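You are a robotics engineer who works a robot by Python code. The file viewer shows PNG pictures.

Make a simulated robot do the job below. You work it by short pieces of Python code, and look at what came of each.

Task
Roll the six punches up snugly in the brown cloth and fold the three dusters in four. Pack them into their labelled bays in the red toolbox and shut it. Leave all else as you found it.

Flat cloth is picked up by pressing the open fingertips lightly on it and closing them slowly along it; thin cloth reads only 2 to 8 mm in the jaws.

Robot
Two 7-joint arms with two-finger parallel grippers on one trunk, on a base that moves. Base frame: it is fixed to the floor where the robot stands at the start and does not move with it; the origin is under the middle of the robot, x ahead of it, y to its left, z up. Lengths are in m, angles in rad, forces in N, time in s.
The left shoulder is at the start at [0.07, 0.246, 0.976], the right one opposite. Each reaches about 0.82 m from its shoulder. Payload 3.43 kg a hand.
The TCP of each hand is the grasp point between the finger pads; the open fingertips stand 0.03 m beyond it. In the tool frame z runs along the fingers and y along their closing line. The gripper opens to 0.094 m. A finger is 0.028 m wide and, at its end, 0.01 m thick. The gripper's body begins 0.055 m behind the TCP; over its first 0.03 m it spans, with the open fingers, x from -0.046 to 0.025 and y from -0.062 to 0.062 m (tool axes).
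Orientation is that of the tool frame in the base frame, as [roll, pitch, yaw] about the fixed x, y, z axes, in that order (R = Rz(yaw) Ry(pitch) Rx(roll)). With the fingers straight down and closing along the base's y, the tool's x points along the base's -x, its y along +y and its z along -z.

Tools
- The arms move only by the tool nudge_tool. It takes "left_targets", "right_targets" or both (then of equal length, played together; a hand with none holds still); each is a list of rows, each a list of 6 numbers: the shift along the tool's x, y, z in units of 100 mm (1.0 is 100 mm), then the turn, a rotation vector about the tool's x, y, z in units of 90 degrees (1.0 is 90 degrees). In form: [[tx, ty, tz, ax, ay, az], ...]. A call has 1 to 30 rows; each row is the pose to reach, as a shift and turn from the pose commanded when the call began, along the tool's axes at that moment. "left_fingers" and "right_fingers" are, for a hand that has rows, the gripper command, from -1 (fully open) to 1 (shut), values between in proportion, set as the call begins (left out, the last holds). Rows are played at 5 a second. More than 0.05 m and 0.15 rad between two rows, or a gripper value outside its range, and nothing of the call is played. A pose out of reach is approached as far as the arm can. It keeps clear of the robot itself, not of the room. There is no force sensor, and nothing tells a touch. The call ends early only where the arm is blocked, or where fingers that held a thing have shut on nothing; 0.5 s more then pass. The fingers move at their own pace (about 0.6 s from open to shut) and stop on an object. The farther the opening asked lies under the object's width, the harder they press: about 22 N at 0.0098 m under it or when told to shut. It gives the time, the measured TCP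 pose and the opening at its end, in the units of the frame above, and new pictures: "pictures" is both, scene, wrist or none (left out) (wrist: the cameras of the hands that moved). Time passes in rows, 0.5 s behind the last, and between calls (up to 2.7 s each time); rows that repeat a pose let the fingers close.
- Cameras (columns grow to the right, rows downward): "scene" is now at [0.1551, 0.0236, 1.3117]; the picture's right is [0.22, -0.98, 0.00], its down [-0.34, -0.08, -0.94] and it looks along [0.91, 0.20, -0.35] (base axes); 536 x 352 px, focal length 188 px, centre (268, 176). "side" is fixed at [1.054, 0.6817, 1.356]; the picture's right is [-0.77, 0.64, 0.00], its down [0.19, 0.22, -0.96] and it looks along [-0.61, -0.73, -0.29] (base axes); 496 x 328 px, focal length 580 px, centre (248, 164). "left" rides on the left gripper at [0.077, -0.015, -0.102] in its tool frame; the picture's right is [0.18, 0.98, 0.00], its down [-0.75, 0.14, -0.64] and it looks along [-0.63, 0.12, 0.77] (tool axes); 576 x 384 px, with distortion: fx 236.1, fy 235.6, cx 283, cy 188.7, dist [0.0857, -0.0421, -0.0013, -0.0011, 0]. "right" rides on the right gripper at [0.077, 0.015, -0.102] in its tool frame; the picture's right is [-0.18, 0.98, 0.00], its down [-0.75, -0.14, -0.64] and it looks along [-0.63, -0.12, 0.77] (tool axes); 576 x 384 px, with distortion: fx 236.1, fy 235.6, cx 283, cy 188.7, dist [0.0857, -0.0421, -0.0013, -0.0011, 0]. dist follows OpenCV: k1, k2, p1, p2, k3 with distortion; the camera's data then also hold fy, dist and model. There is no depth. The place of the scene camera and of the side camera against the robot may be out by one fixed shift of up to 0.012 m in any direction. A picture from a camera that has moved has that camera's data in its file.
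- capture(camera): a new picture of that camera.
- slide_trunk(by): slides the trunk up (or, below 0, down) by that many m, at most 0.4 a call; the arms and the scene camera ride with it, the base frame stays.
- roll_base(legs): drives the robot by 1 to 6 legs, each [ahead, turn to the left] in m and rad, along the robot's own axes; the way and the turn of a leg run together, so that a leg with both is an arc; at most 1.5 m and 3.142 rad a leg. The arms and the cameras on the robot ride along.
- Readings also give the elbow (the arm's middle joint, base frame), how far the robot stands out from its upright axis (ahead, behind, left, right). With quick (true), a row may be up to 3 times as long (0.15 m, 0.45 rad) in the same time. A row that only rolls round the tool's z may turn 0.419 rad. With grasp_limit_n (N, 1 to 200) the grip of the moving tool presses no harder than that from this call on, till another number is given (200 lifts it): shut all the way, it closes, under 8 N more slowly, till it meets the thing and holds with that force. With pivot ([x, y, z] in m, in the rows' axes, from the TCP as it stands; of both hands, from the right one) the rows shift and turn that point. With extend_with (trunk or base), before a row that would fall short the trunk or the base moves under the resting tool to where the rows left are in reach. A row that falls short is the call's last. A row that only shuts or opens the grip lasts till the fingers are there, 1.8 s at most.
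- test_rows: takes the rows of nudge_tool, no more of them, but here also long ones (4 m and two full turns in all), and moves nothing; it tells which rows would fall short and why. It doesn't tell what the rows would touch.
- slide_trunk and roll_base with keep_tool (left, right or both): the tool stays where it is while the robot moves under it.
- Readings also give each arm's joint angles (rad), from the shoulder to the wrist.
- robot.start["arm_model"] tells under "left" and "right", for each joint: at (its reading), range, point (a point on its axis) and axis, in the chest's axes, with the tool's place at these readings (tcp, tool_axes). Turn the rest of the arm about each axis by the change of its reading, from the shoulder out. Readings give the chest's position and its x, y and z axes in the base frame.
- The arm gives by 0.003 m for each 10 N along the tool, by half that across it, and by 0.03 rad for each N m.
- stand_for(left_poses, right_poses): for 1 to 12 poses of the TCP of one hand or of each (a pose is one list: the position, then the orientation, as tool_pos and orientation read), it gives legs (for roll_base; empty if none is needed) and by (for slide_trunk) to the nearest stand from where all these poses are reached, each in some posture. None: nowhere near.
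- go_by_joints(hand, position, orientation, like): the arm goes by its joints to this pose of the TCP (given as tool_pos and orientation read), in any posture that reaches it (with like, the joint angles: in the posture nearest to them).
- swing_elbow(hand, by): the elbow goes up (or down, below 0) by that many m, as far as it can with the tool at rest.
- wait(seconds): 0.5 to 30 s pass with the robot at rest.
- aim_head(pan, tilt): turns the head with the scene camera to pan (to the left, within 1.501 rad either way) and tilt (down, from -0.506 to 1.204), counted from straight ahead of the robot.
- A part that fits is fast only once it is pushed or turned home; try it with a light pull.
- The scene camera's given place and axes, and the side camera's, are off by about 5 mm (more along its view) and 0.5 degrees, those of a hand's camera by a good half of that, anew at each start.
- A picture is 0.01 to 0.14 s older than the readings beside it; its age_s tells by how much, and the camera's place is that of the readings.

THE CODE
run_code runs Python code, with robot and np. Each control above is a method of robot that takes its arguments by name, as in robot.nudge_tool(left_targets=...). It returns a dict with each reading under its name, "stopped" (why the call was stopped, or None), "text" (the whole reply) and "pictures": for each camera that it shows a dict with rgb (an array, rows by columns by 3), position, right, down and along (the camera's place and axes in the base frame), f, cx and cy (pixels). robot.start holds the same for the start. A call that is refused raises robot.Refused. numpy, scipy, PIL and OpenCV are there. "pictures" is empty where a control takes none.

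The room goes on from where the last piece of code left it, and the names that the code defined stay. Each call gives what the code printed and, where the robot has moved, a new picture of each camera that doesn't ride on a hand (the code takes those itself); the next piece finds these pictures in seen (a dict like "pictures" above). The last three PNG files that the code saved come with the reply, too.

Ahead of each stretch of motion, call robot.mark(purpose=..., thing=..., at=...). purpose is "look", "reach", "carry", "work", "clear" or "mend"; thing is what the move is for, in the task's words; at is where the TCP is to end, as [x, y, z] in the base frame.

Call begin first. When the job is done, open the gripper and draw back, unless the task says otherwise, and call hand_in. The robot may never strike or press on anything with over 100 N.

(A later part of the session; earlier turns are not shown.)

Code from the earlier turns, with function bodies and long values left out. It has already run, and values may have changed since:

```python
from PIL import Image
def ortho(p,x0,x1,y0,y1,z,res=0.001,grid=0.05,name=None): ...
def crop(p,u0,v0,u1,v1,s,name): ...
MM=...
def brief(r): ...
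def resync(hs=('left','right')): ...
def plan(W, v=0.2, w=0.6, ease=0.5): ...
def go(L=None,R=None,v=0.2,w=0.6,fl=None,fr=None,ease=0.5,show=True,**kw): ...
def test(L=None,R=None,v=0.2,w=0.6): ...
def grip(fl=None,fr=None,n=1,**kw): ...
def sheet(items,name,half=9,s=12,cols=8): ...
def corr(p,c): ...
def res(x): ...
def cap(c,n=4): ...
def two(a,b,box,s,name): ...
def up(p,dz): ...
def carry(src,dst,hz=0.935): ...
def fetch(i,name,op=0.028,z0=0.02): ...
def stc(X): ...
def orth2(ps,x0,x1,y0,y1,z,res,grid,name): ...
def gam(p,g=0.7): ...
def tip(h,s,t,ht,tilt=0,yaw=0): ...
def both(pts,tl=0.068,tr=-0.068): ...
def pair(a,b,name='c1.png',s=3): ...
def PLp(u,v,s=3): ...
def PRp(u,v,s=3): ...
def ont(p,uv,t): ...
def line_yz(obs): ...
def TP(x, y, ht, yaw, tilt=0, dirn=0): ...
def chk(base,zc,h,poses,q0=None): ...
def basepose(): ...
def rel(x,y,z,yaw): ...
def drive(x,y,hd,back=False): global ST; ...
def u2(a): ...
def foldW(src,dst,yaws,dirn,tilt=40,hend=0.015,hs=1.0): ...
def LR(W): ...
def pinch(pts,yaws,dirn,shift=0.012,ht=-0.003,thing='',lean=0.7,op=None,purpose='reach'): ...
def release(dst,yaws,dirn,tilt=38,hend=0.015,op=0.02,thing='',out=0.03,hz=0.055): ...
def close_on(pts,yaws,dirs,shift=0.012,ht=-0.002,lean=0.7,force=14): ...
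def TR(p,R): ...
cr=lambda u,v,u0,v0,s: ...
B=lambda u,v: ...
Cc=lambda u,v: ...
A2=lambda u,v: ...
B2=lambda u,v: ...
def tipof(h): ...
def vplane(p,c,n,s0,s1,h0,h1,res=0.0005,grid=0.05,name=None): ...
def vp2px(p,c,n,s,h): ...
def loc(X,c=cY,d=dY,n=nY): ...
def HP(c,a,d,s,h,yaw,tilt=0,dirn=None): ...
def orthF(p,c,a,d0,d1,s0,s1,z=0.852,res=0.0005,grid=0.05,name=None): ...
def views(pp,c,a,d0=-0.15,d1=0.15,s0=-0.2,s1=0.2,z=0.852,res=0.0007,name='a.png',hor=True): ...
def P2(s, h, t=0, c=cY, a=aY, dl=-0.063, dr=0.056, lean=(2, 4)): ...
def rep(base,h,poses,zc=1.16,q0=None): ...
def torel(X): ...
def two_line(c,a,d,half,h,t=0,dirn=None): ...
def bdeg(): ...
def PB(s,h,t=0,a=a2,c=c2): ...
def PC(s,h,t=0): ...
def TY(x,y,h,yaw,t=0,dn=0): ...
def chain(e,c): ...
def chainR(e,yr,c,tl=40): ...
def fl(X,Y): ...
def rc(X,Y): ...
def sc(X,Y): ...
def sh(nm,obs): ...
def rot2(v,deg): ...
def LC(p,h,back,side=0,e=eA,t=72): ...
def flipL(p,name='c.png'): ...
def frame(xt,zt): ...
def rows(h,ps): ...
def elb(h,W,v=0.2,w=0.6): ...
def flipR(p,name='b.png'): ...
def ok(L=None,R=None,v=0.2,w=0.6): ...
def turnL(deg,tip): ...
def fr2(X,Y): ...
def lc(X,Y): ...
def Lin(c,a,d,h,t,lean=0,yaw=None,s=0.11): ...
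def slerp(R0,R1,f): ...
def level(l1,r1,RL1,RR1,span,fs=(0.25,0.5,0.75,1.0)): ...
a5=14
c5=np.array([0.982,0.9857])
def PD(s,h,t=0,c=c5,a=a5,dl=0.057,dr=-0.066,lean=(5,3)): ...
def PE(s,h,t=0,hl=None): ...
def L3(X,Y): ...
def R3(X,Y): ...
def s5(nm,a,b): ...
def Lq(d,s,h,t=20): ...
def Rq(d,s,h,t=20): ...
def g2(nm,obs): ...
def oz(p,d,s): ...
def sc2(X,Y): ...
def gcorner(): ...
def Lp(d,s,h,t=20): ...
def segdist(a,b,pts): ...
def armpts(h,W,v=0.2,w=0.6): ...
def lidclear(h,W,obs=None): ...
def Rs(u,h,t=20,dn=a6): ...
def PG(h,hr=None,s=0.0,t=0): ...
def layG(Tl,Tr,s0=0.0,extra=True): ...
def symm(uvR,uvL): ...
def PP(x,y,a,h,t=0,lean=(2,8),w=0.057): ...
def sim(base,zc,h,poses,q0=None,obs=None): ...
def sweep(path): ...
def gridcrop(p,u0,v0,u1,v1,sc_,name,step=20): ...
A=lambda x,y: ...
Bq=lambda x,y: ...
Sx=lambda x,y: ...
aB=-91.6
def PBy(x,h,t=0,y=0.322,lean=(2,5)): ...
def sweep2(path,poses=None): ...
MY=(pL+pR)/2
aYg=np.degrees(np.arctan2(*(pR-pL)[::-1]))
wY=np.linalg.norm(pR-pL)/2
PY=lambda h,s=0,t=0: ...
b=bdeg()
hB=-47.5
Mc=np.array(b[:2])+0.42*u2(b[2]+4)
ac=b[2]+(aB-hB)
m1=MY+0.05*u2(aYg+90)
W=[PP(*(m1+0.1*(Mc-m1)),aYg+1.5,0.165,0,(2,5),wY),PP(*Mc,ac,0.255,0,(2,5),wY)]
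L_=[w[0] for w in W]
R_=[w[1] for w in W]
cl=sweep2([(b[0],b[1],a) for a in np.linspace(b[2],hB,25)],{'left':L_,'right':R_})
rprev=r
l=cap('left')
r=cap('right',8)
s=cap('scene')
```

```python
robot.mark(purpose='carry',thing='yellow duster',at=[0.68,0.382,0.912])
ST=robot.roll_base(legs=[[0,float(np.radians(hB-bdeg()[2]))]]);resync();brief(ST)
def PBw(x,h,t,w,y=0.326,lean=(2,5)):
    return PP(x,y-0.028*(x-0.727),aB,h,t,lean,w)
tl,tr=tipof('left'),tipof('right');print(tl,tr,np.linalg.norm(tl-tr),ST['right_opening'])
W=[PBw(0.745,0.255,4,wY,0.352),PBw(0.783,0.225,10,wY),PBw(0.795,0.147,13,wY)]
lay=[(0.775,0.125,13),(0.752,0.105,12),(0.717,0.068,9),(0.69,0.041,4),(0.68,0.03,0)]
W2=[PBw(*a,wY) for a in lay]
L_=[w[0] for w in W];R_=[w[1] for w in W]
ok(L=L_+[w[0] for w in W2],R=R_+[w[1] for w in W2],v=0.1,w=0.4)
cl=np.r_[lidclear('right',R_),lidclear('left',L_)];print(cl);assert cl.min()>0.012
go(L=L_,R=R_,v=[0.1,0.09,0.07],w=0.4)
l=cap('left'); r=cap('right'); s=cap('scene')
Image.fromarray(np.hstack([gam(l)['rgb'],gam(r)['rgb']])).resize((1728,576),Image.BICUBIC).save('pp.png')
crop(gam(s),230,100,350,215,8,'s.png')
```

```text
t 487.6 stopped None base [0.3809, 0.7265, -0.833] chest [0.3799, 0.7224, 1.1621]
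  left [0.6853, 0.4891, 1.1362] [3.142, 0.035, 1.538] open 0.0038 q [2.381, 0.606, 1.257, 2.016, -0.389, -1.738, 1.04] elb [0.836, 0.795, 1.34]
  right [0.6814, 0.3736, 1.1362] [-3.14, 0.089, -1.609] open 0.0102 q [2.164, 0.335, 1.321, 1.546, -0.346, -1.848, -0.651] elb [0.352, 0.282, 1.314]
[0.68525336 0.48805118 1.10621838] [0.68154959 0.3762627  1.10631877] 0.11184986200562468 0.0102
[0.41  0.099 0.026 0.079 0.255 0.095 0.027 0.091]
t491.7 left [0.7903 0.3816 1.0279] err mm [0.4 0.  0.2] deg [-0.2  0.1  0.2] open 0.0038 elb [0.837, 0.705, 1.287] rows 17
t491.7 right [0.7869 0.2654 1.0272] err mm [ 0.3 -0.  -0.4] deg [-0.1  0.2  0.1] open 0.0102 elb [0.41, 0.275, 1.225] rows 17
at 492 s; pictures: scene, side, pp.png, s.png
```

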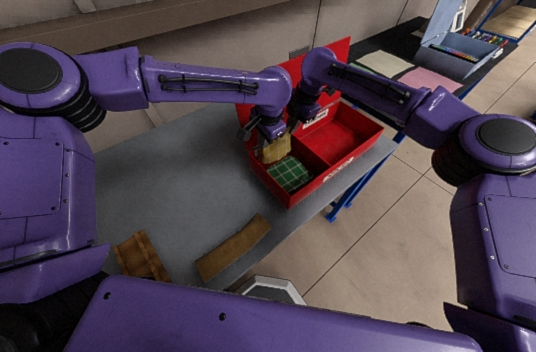

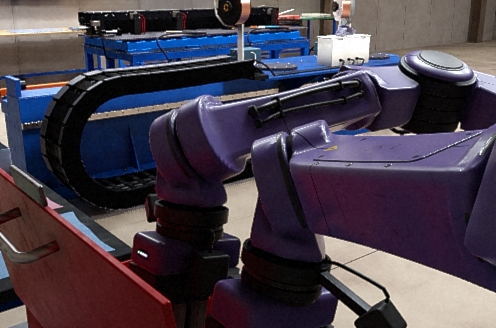

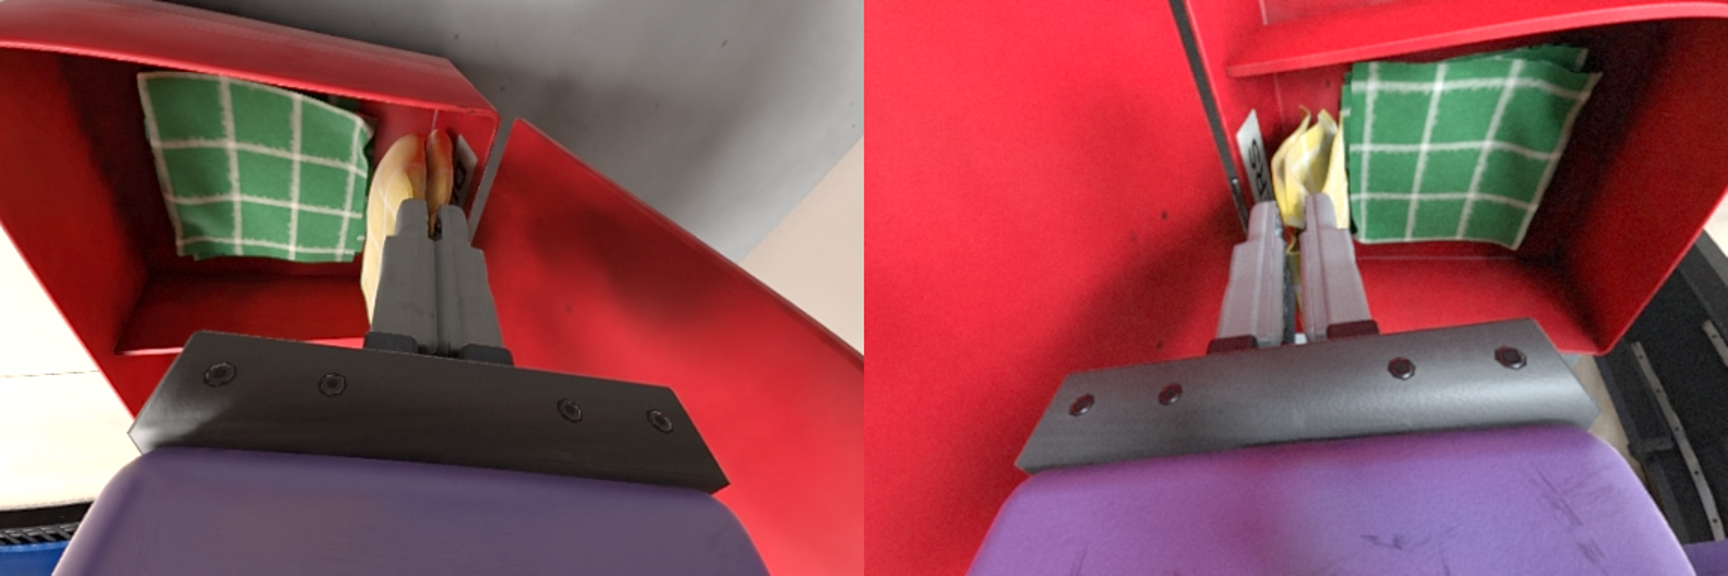

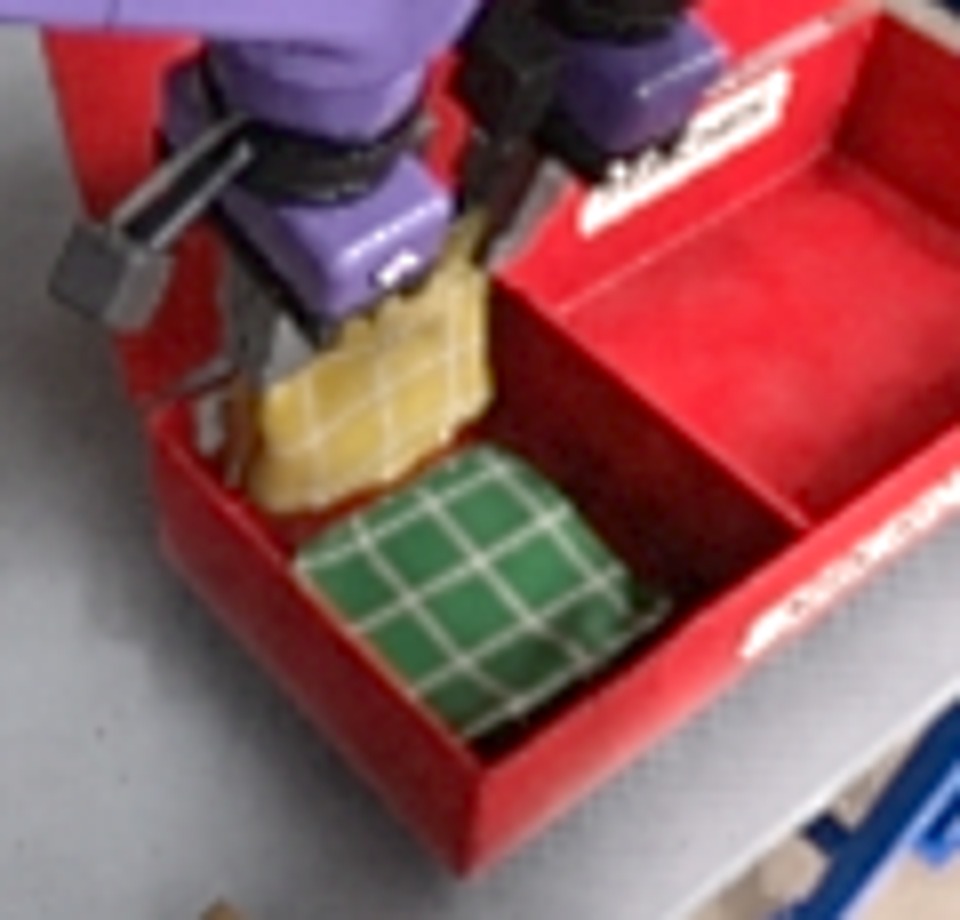

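```python
lay=[(0.784,0.127,13),(0.764,0.107,12),(0.744,0.09,11),(0.715,0.063,8),(0.692,0.040,4),(0.681,0.029,0)]
W2=[PBw(*a,wY) for a in lay]
L_=[w[0] for w in W2];R_=[w[1] for w in W2]
ok(L=L_,R=R_,v=0.06,w=0.4)
go(L=L_,R=R_,v=0.06,w=0.4)
l=cap('left'); r=cap('right'); s=cap('scene')
Image.fromarray(np.hstack([gam(l)['rgb'],gam(r)['rgb']])).resize((1728,576),Image.BICUBIC).save('pp.png')
crop(gam(s),230,100,350,215,8,'s.png')
```

```text
t495.5 left [0.6826 0.3843 0.9101] err mm [-0.  -0.3 -0.4] deg [-0.1 -0.1  0. ] open 0.0038 elb [0.833, 0.662, 1.229] rows 16
t495.5 right [0.6793 0.268  0.9097] err mm [-0.1 -0.4 -0.7] deg [ 0.1  0.1 -0. ] open 0.0102 elb [0.359, 0.241, 1.201] rows 16
at 496 s; pictures: scene, side, pp.png, s.png
```

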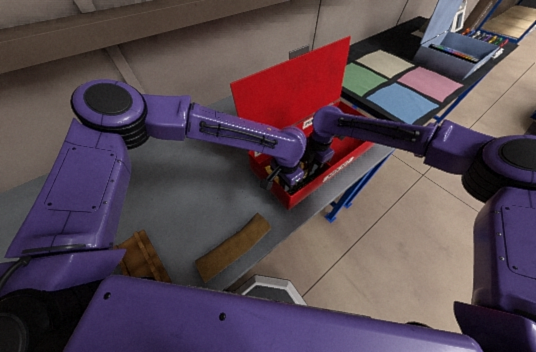

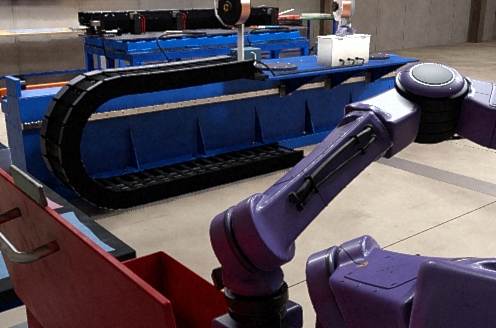

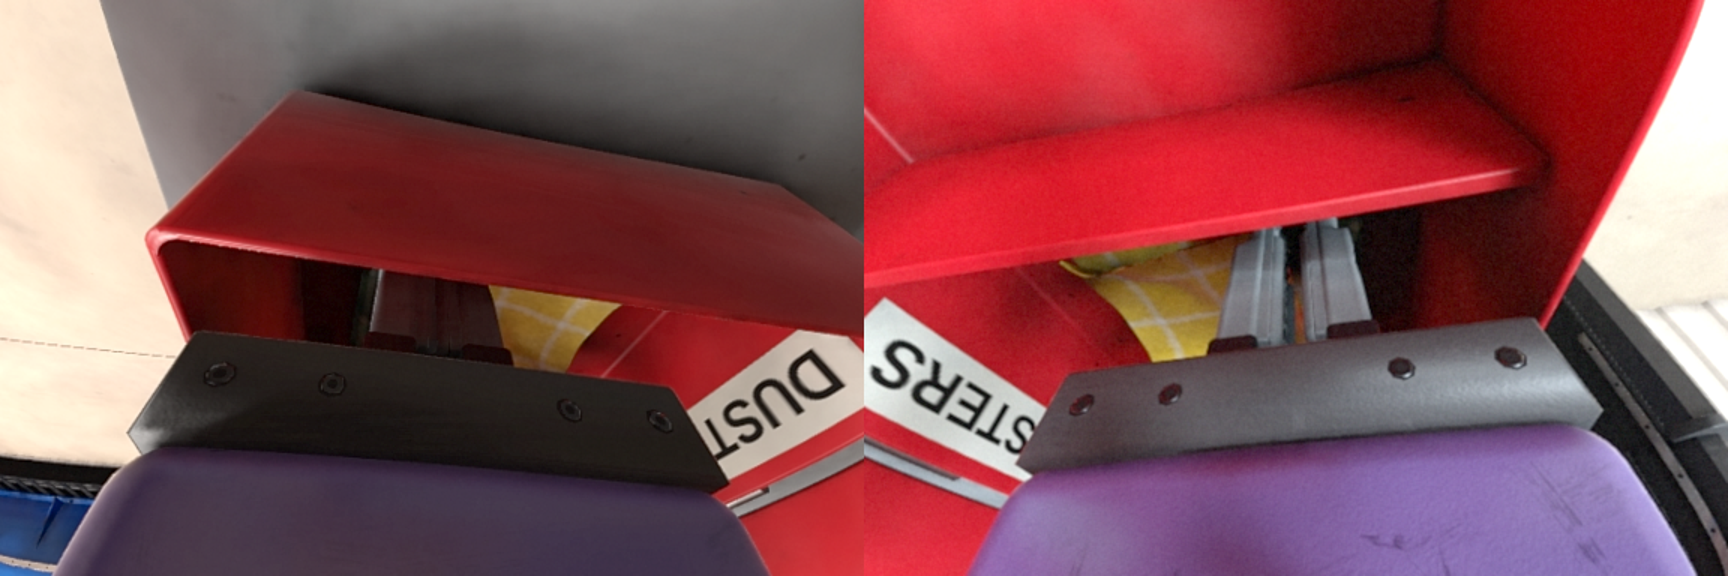

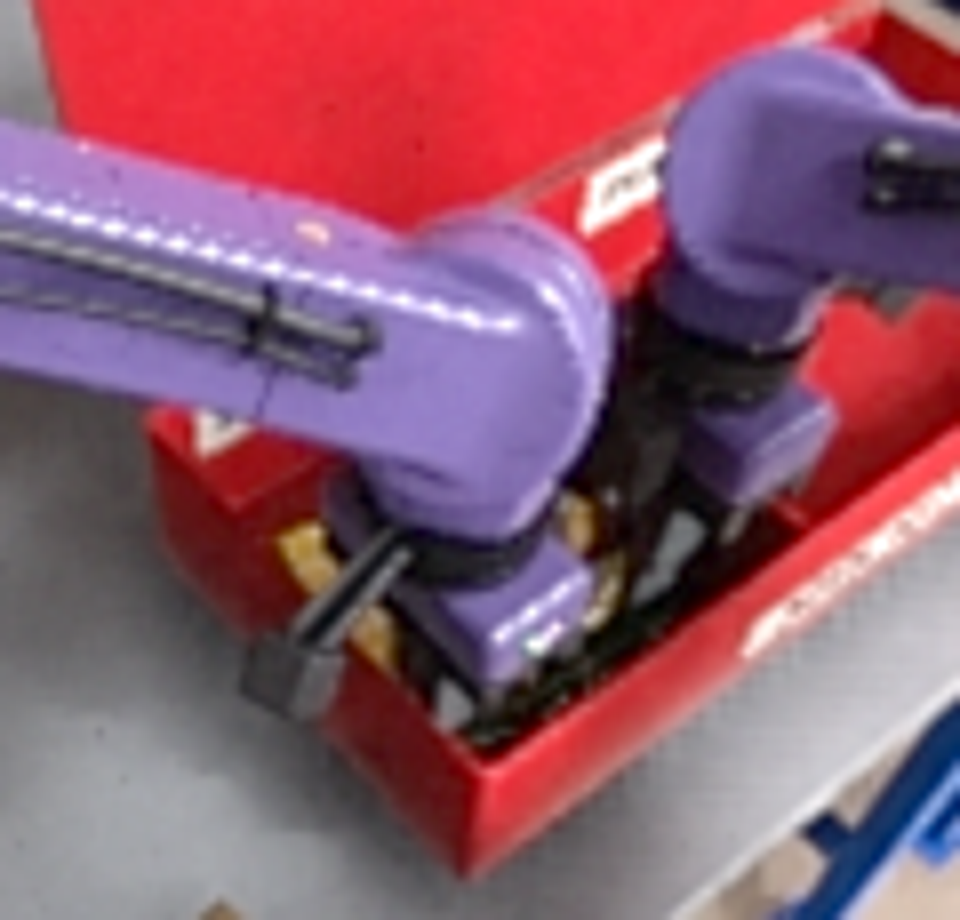

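```python
W3=[PBw(0.678,0.029,0,wY),PBw(0.657,0.029,0,wY),PBw(0.656,0.075,0,wY),PBw(0.675,0.17,0,wY)]
L_=[w[0] for w in W3];R_=[w[1] for w in W3]
ok(L=L_,R=R_,v=0.06)
robot.mark(purpose='clear',thing='yellow duster',at=[float(x) for x in L_[-1][0]])
go(L=L_,R=R_,v=[0.006,0.03,0.06,0.12],fl=0.016,fr=0.02,ease=0.3)
l=cap('left'); r=cap('right'); s=cap('scene')
ly,ry,sy=l,r,s
Image.fromarray(np.hstack([ortho(gam(p),0.61,0.85,0.20,0.43,0.872,0.0004) for p in (l,r,s)])).save('a.png')
gridcrop(l,230,40,410,200,6,'b.png');gridcrop(r,150,20,340,190,6,'c.png')
```

```text
t499.5 left [0.6769 0.3844 1.0517] err mm [ 0.3 -0.4  0.2] deg [-0.1 -0.1  0. ] open 0.016 elb [0.8239, 0.689, 1.294] rows 16
t499.5 right [0.6734 0.2684 1.0518] err mm [ 0.  -0.2  0.4] deg [ 0.1  0.  -0. ] open 0.0202 elb [0.338, 0.25, 1.267] rows 16
at 500 s; pictures: scene, side, a.png, b.png, c.png
```

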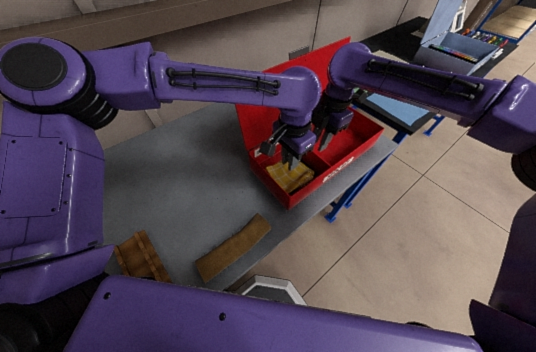

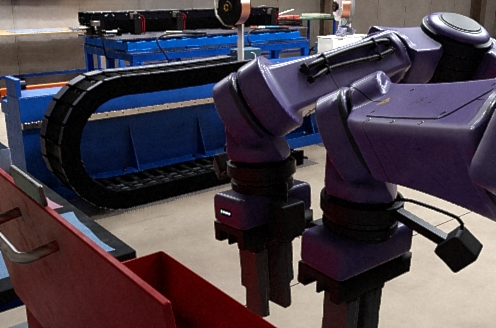

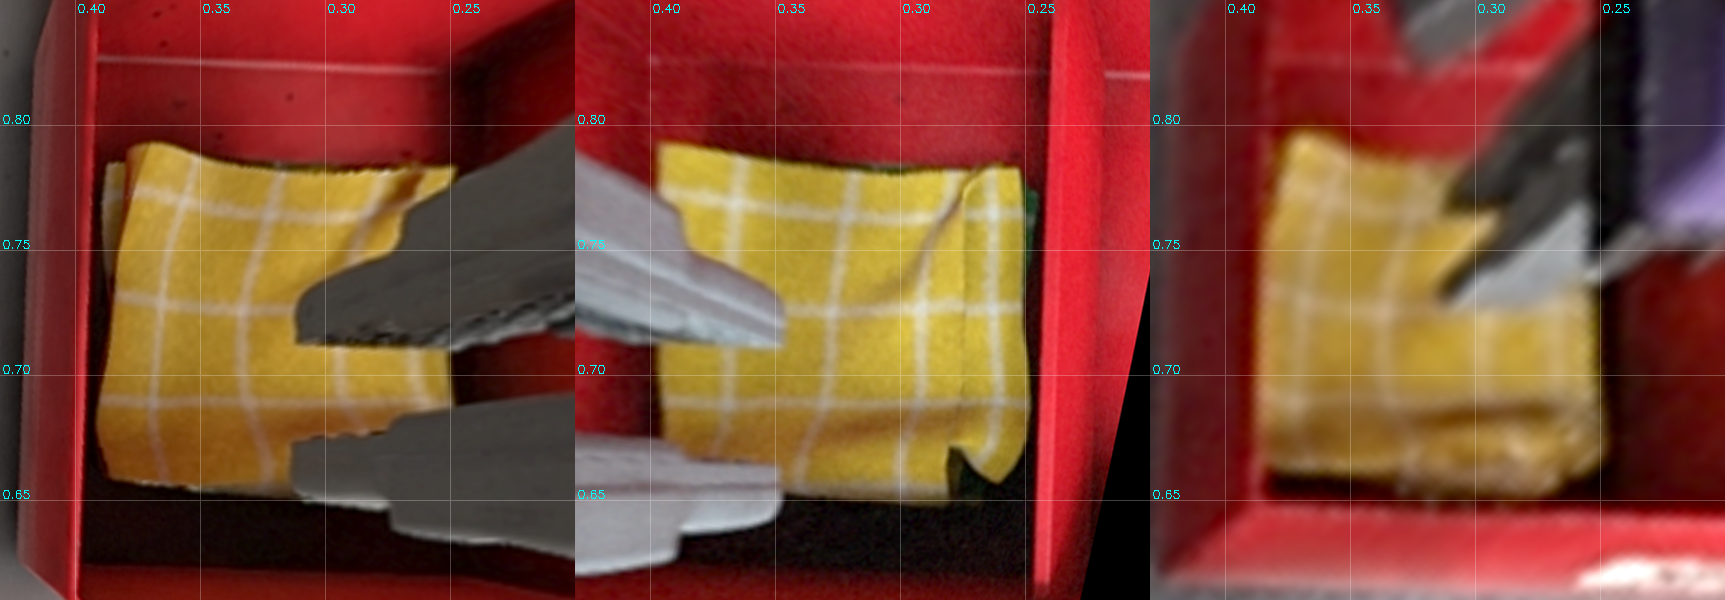

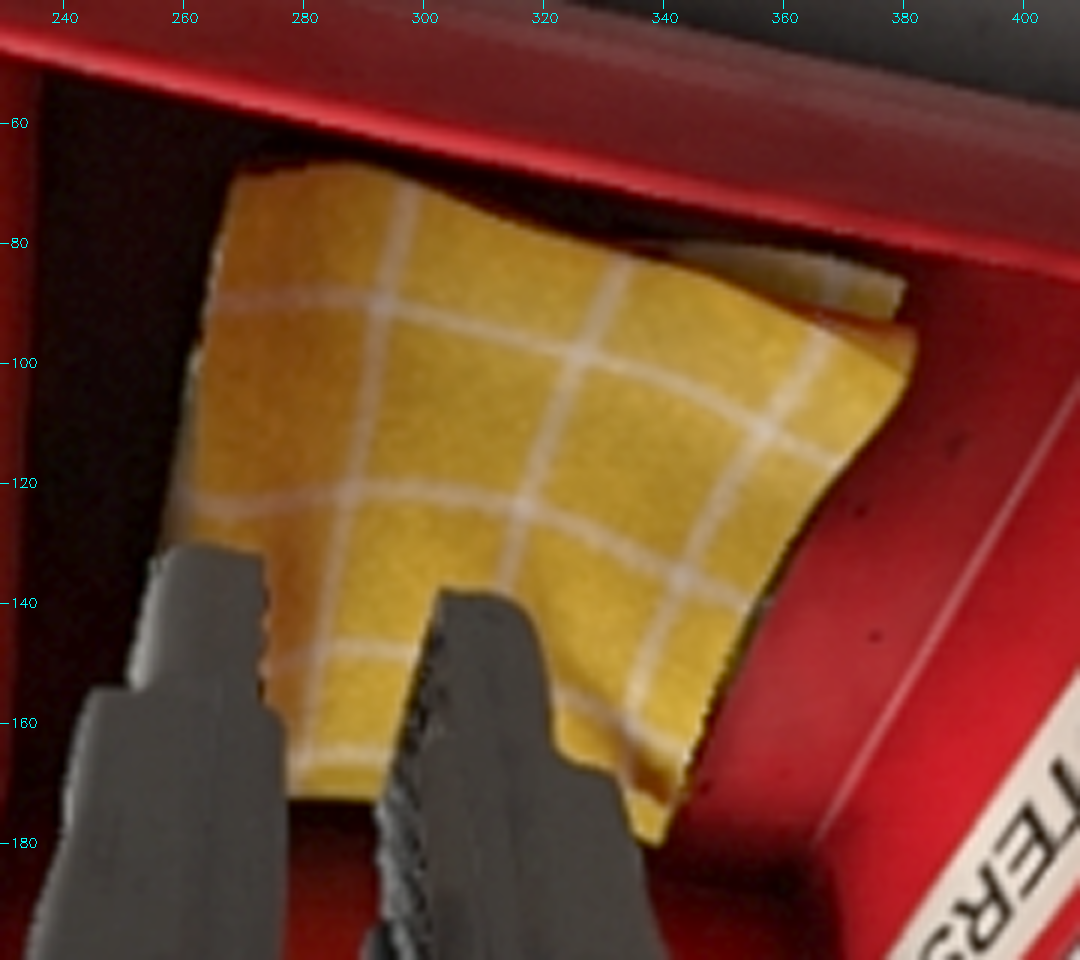

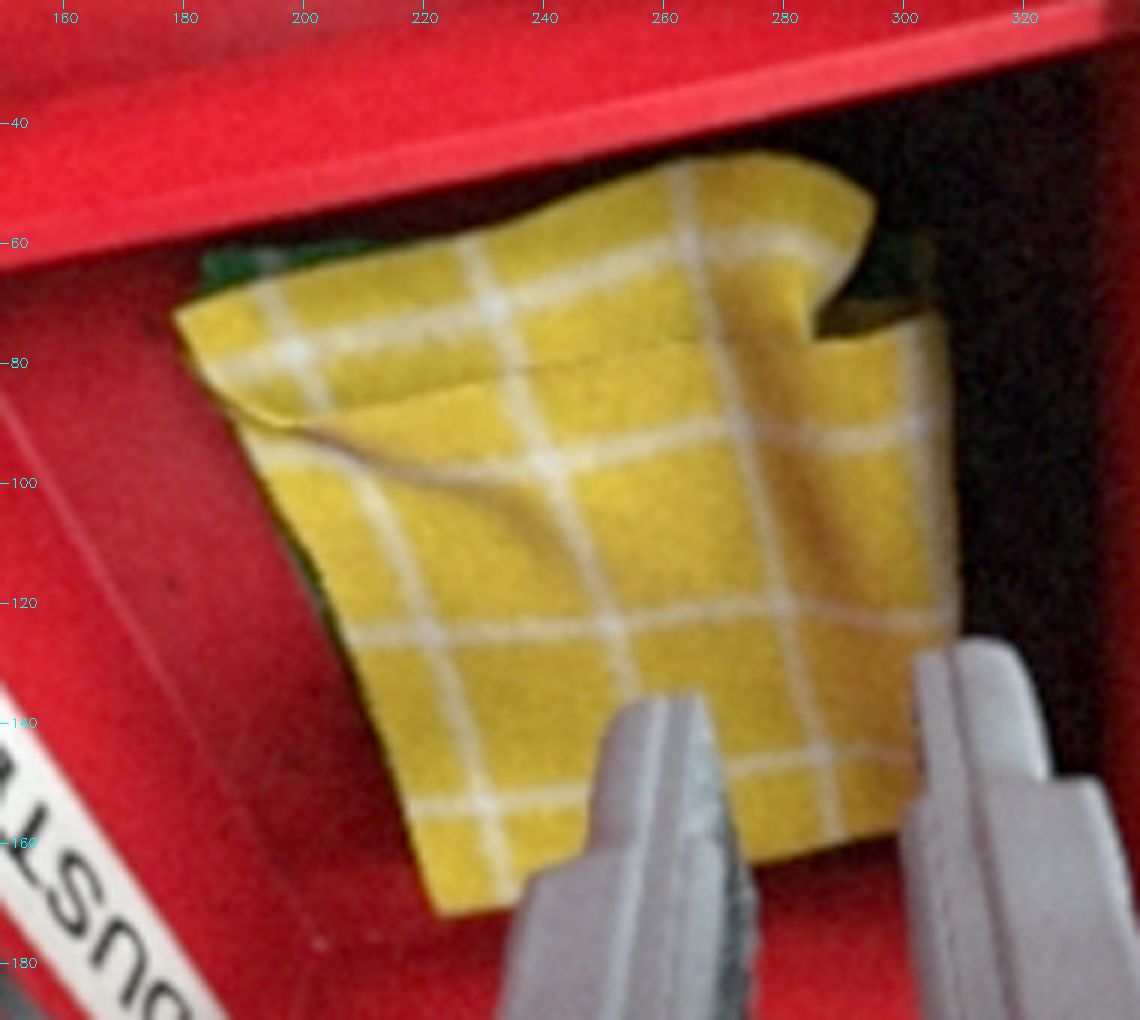

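```python
A=lambda x,y:(ly,(230+x/6-0.5,40+y/6-0.5));Bq=lambda x,y:(ry,(150+x/6-0.5,20+y/6-0.5))
for nm,a_,b_ in (('front-left',(388,302),(822,757)),('back-left',(768,432),(492,805)),('front-mid',(347,492),(785,605)),('back-mid',(682,578),(421,635)),('mid',(523,508),(615,628)),('fold',(190,503),(945,622)),('front-right',(300,757),(722,245)),('BL corner',(912,345),(440,913))):
    sh(nm,[A(*a_),Bq(*b_)])
# blue stand
pLb=c5-0.036*u2(a5)-0.035*u2(a5+90);pRb=c5+0.076*u2(a5)-0.035*u2(a5+90);MB=(pLb+pRb)/2;print(pLb,pRb)
b=bdeg()
for hd,fw in ((20,0.12),(25,0.12),(25,0.14),(30,0.13),(30,0.15),(35,0.15)):
    base=(b[0]+fw*np.cos(np.radians(hd)),b[1]+fw*np.sin(np.radians(hd)),hd)
    Mc=np.array(base[:2])+0.42*u2(hd)
    W=[PP(*Mc,hd-44,0.2,0,(2,5)),PP(*MB,a5,0.15,0,(2,5)),PP(*MB,a5,0.0,0,(2,5)),PP(*(MB+0.05*u2(a5+90)),a5,0.105,0,(2,5)),PP(*Mc,hd-44,0.255,0,(2,5))]
    for i,h in enumerate(('left','right')):
        E,C,Q,EL=sim(base,1.162,h,[w[i] for w in W]);m=MM[h]['rng'];mg=np.minimum(Q-m[:,0],m[:,1]-Q).min(0)
        print(np.round(base,3),h,'err %.4f'%E.max(),'jmarg',mg.round(2),'elb y',EL[:,1].max().round(2))
```

```text
front-left [0.6891 0.3697] h 0.0208 [0.0008, 0.0008]
back-left [0.7651 0.3601] h 0.0301 [0.0014, 0.0014]
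front-mid [0.6885 0.3307] h 0.0203 [0.0002, 0.0002]
back-mid [0.7653 0.3214] h 0.0194 [0.0008, 0.0008]
mid [0.7265 0.3306] h 0.0156 [0.0004, 0.0004]
fold [0.6564 0.3319] h 0.0377 [0.0005, 0.0005]
front-right [0.6865 0.2617] h 0.0206 [0.0023, 0.0023]
BL corner [0.7835 0.3818] h 0.0376 [0.0003, 0.0003]
[0.95553662 0.94303046] [1.06420974 0.97012571]
[ 0.494  0.768 20.   ] left err 0.0000 jmarg [0.62 0.57 1.27 0.48 1.94 1.14 1.54] elb y 1.21
[ 0.494  0.768 20.   ] right err 0.0044 jmarg [0.85 0.08 1.02 0.25 2.06 0.84 1.17] elb y 0.76
[ 0.49   0.777 25.   ] left err 0.0000 jmarg [0.62 0.41 1.27 0.48 2.   1.14 1.59] elb y 1.23
[ 0.49   0.777 25.   ] right err 0.0001 jmarg [0.78 0.4  1.21 0.69 2.02 0.9  1.27] elb y 0.73
[ 0.508  0.786 25.   ] left err 0.0000 jmarg [0.62 0.43 1.27 0.48 1.98 1.14 1.55] elb y 1.24
[ 0.508  0.786 25.   ] right err 0.0000 jmarg [0.78 0.49 1.22 0.83 1.99 0.94 1.34] elb y 0.72
[ 0.493  0.792 30.   ] left err 0.0000 jmarg [0.62 0.26 1.27 0.48 2.05 1.14 1.61] elb y 1.25
[ 0.493  0.792 30.   ] right err 0.0000 jmarg [0.77 0.67 1.25 0.83 1.97 0.95 1.35] elb y 0.71
[ 0.511  0.802 30.   ] left err 0.0000 jmarg [0.62 0.27 1.27 0.48 2.03 1.14 1.57] elb y 1.26
[ 0.511  0.802 30.   ] right err 0.0000 jmarg [0.77 0.73 1.25 0.83 1.95 0.98 1.41] elb y 0.71
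[ 0.504  0.813 35.   ] left err 0.0001 jmarg [0.62 0.11 1.27 0.48 2.09 1.14 1.62] elb y 1.27
[ 0.504  0.813 35.   ] right err 0.0000 jmarg [0.76 0.82 1.29 0.83 1.92 0.98 1.43] elb y 0.71
at 500 s; pictures: none, as the robot has not moved
```

```python
b=bdeg();hU=25.0
Mr=np.array(b[:2])+0.425*u2(b[2]+3)
W=[PP(*Mr,b[2]-30,0.17,0,(2,5),0.058)]
L_=[w[0] for w in W];R_=[w[1] for w in W]
ok(L=L_,R=R_);cl=sweep2([(b[0],b[1],a) for a in np.linspace(b[2],hU,25)],{'left':L_,'right':R_});print(cl,lidclear('left',L_),lidclear('right',R_));assert cl.min()>0.025
robot.mark(purpose='reach',thing='blue duster',at=[0.955,0.943,0.885])
go(L=L_,R=R_,v=0.16,fl=0.05,fr=0.05)
ST=robot.roll_base(legs=[[0,float(np.radians(hU-bdeg()[2]))],[0.13,0]]);resync();brief(ST)
W=[PP(*MB,a5,0.12,0,(2,5),0.058)]
L_=[w[0] for w in W];R_=[w[1] for w in W];ok(L=L_,R=R_)
go(L=L_,R=R_,v=0.16)
l=cap('left'); r=cap('right'); s=cap('scene')
views([l,r,s],c5,a5,-0.09,0.14,-0.1,0.13,0.858,0.0004,'a.png')
Image.fromarray(np.hstack([gam(l)['rgb'],gam(r)['rgb']])).resize((1728,576),Image.BICUBIC).save('pp.png')
```

```text
[0.324 0.191 0.146 0.239 0.156 0.112 0.082 0.042 0.015 0.057 0.25 ] [0.25  0.157 0.13  0.184] [0.452 0.154 0.109 0.135]
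Traceback (most recent call last):
  File "code197", line 5, in <module>
    ok(L=L_,R=R_);cl=sweep2([(b[0],b[1],a) for a in np.linspace(b[2],hU,25)],{'left':L_,'right':R_});print(cl,lidclear('left',L_),lidclear('right',R_));assert cl.min()>0.025
                                                                                                                                                               ^^^^^^^^^^^^^^
AssertionError
at 500 s; pictures: scene, side
```

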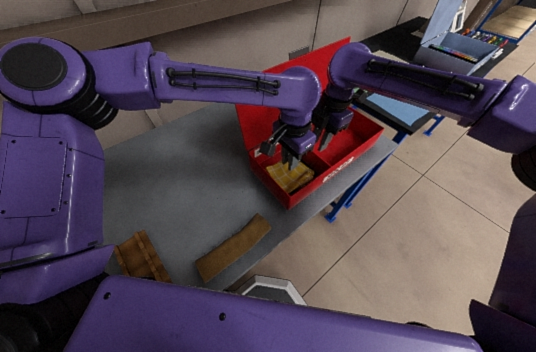

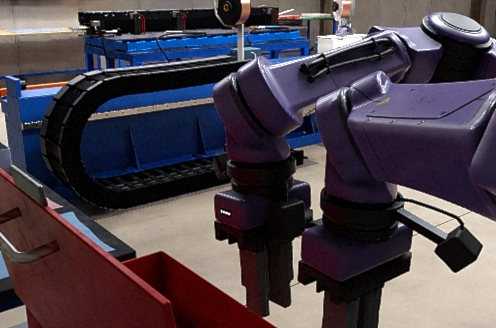

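```python
Mr=np.array(b[:2])+0.41*u2(b[2]+3)
W=[PP(*Mr,b[2]-42,0.17,0,(2,5),0.058)]
L_=[w[0] for w in W];R_=[w[1] for w in W]
ok(L=L_,R=R_);cl=sweep2([(b[0],b[1],a) for a in np.linspace(b[2],hU,25)],{'left':L_,'right':R_});print(cl,lidclear('left',L_),lidclear('right',R_));assert cl.min()>0.03
robot.mark(purpose='reach',thing='blue duster',at=[0.955,0.943,0.885])
go(L=L_,R=R_,v=0.16,fl=0.05,fr=0.05)
ST=robot.roll_base(legs=[[0,float(np.radians(hU-bdeg()[2]))],[0.13,0]]);resync();brief(ST)
W=[PP(*MB,a5,0.12,0,(2,5),0.058)]
L_=[w[0] for w in W];R_=[w[1] for w in W];ok(L=L_,R=R_)
go(L=L_,R=R_,v=0.16)
l=cap('left'); r=cap('right'); s=cap('scene')
views([l,r,s],c5,a5,-0.09,0.14,-0.1,0.13,0.858,0.0004,'a.png')
Image.fromarray(np.hstack([gam(l)['rgb'],gam(r)['rgb']])).resize((1728,576),Image.BICUBIC).save('pp.png')
```

```text
[0.328 0.196 0.152 0.234 0.162 0.116 0.102 0.064 0.044 0.079 0.237] [0.25  0.157 0.13  0.183] [0.475 0.175 0.129 0.174]
t501.5 left [0.6714 0.4971 1.0516] err mm [-0.5  0.1  0.1] deg [-0.1 -0.1 -0.1] open 0.0499 elb [0.854, 0.778, 1.309] rows 7
t501.5 right [0.6721 0.3781 1.0512] err mm [-0.4  0.7 -0.2] deg [-0.3 -0.1 -0.2] open 0.0502 elb [0.353, 0.266, 1.287] rows 7
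t 506.6 stopped None base [0.4965, 0.7788, 0.441] chest [0.4951, 0.7768, 1.1622]
  left [0.7953, 0.9915, 1.0519] [3.14, 0.037, 2.852] open 0.0499 q [2.229, 0.609, 1.211, 2.168, -0.667, -1.548, 1.131] elb [0.58, 1.247, 1.309]
  right [0.9102, 0.9573, 1.0519] [-3.142, 0.086, -0.291] open 0.0502 q [2.068, 0.37, 1.237, 1.693, -0.553, -1.628, -0.733] elb [0.925, 0.62, 1.288]
t508.7 left [0.953  0.9427 1.0004] err mm [ 0.4  0.4 -1.1] deg [-0.1  0.1 -0.1] open 0.0499 elb [0.694, 1.142, 1.283] rows 8
t508.7 right [1.0694 0.9712 1.0007] err mm [ 0.7 -0.  -0.7] deg [0.3 0.  0.1] open 0.0502 elb [0.937, 0.673, 1.21] rows 8
at 509 s; pictures: scene, side, a.png, pp.png
```

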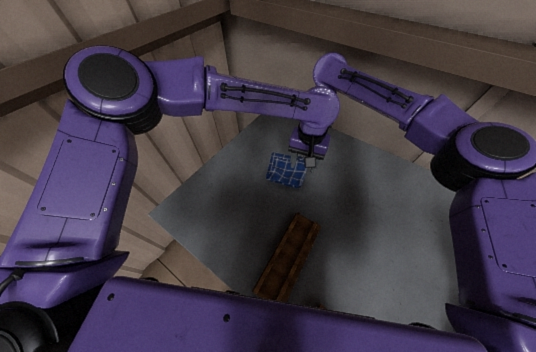

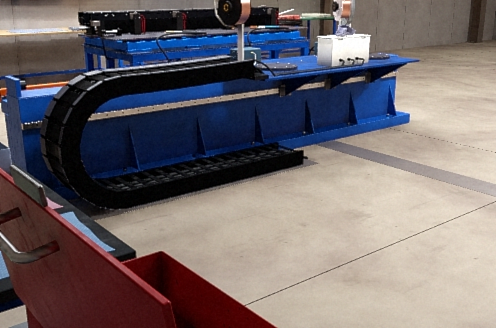

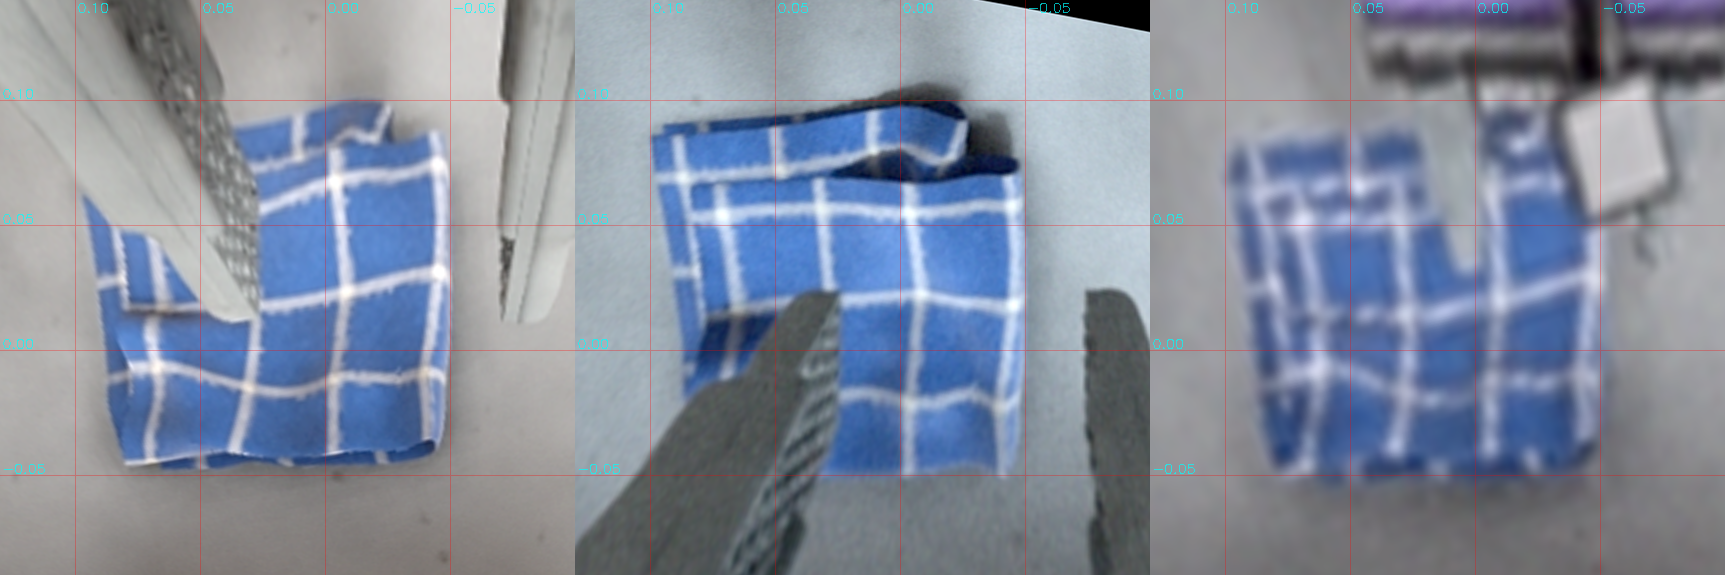

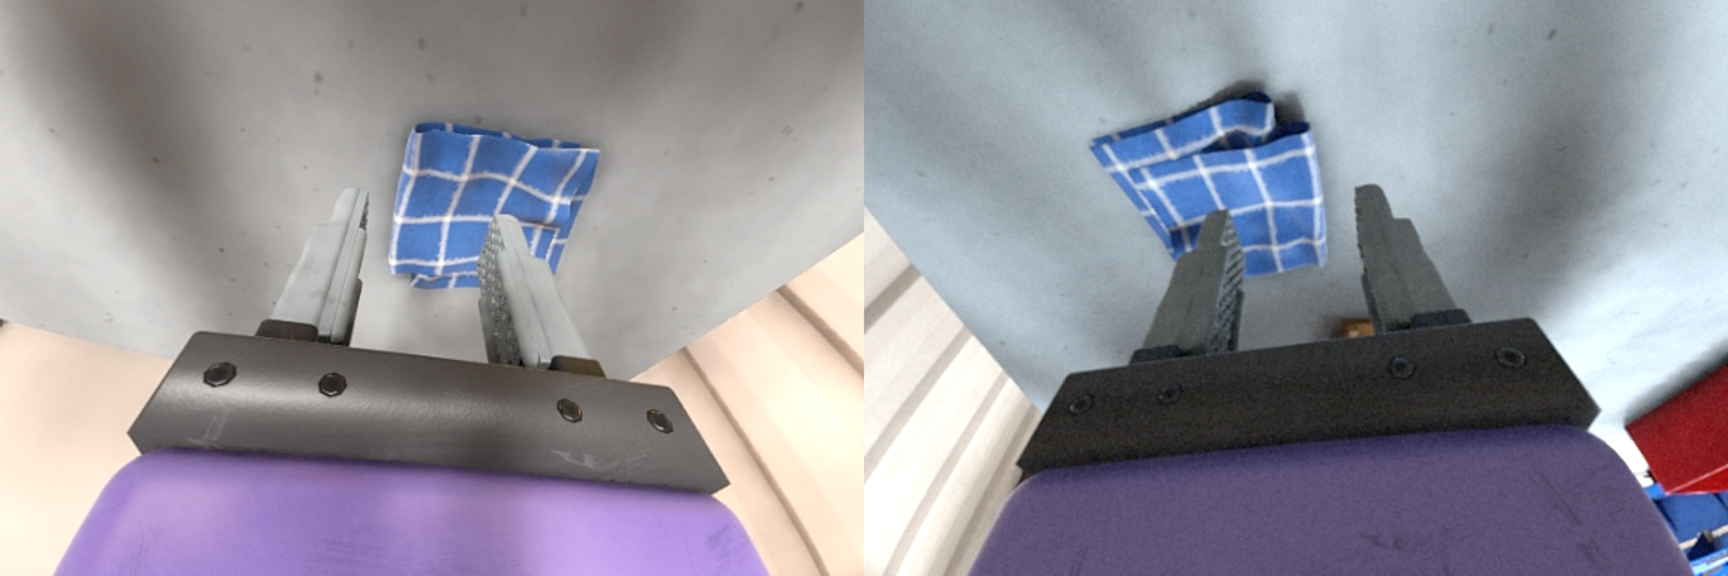

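```python
pL=c5-0.042*u2(a5)-0.034*u2(a5+90);pR=c5+0.070*u2(a5)-0.028*u2(a5+90)
MB=(pL+pR)/2;aBg=np.degrees(np.arctan2(*(pR-pL)[::-1]));wB=np.linalg.norm(pR-pL)/2;print(MB,aBg,wB)
PU=lambda h,s=0,t=0:PP(*(MB+s*u2(aBg+90)),aBg,h,t,(2,5),wB)
W=[PU(0.035),PU(0.008),(PU(0.0001)[0],PU(0.0012)[1])]
L_=[w[0] for w in W];R_=[w[1] for w in W];ok(L=L_,R=R_)
robot.mark(purpose='reach',thing='blue duster',at=[float(x) for x in L_[-1][0]])
go(L=L_,R=R_,v=[0.1,0.04,0.012],fl=0.044,fr=0.05,ease=0.4)
l=cap('left'); r=cap('right')
pair(l,r,'pp.png')
```

```text
[1.00308372 0.95900774] 17.06648550112591 0.05608029957123978
t511.7 left [0.9492 0.9422 0.8825] err mm [ 0.7 -0.   0.9] deg [ 0.   0.2 -0.2] open 0.0442 elb [0.718, 1.134, 1.227] rows 14
t511.7 right [1.0599 0.9759 0.8842] err mm [ 0.7 -0.3  1.6] deg [ 0.3  0.  -0.3] open 0.0502 elb [0.937, 0.685, 1.153] rows 14
at 512 s; pictures: scene, side, pp.png
```

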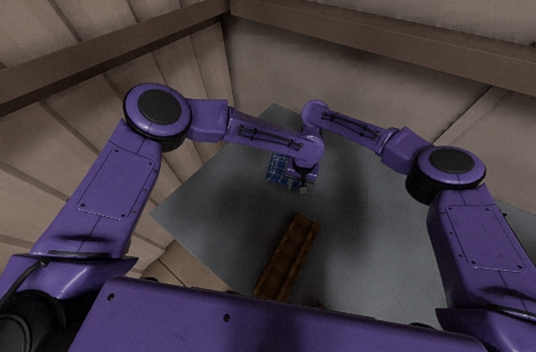

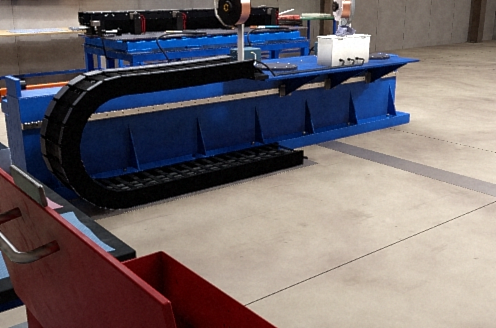

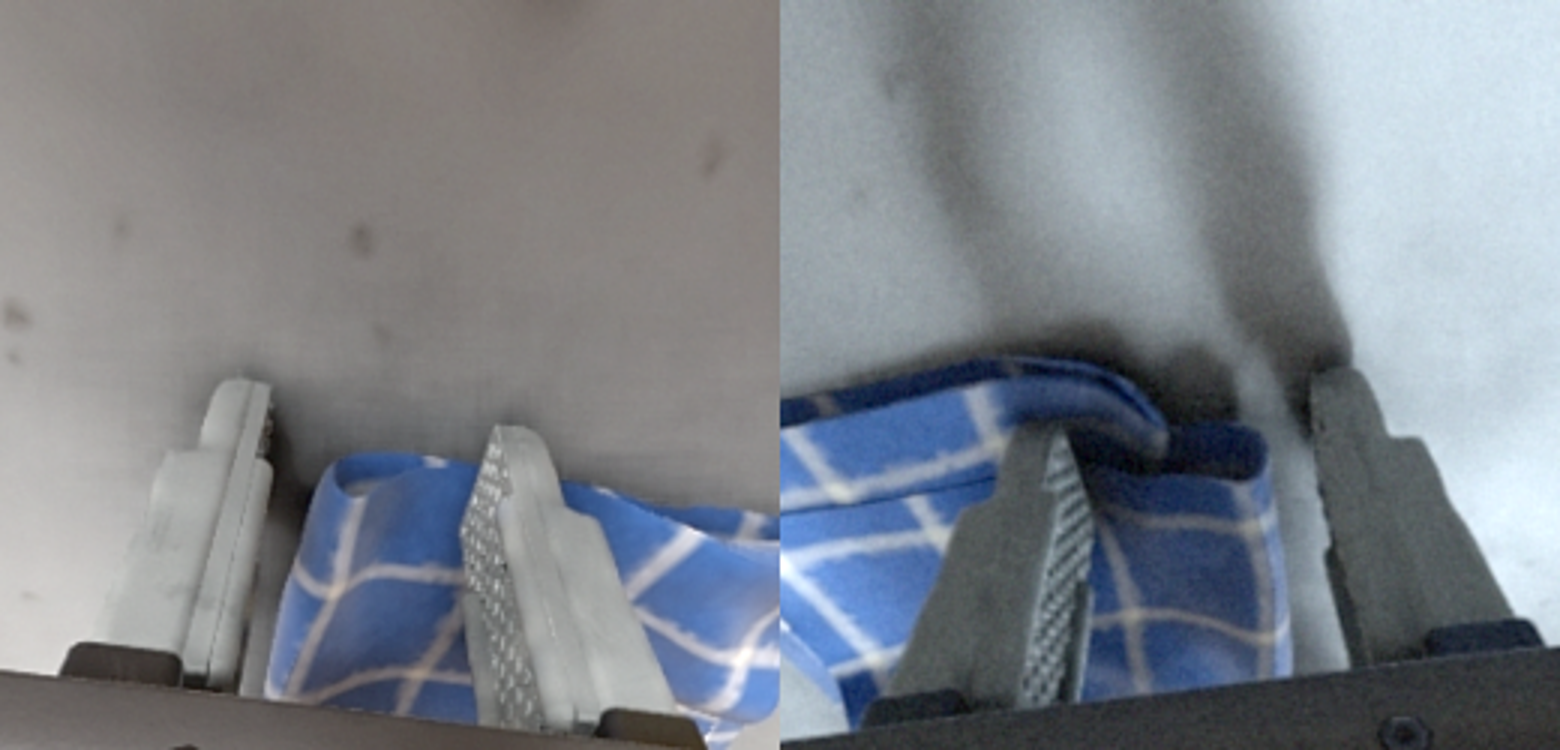

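```python
grip(fl=0,fr=0,grasp_limit_n=7.9)
l1=cap('left'); r1=cap('right')
robot.mark(purpose='carry',thing='blue duster',at=[0.69,0.38,0.925])
W=[PU(0.003),PU(0.008)]
go(L=[w[0] for w in W],R=[w[1] for w in W],v=[0.004,0.012],fl=0,fr=0,grasp_limit_n=200,ease=0.3)
l=cap('left'); r=cap('right',8)
pair(l1,r1,'p1.png');pair(l,r,'pp.png')
```

```text
t515.3 left [0.9488 0.9417 0.8826] err mm [ 0.3 -0.5  1. ] deg [ 0.1 -0.1 -0.2] open 0.0054 elb [0.718, 1.134, 1.229] rows 1
t515.3 right [1.0597 0.9765 0.8845] err mm [0.5 0.3 1.9] deg [ 0.2 -0.3 -0.3] open 0.0122 elb [0.937, 0.686, 1.154] rows 1
t517.5 left [0.9491 0.9421 0.8886] err mm [ 0.6 -0.1 -0.9] deg [-0.1  0.1 -0.1] open 0.0038 elb [0.716, 1.134, 1.233] rows 8
t517.5 right [1.0596 0.9758 0.8899] err mm [ 0.4 -0.4  0.5] deg [ 0.4  0.  -0.2] open 0.0042 elb [0.938, 0.683, 1.157] rows 8
at 518 s; pictures: scene, side, p1.png, pp.png
```

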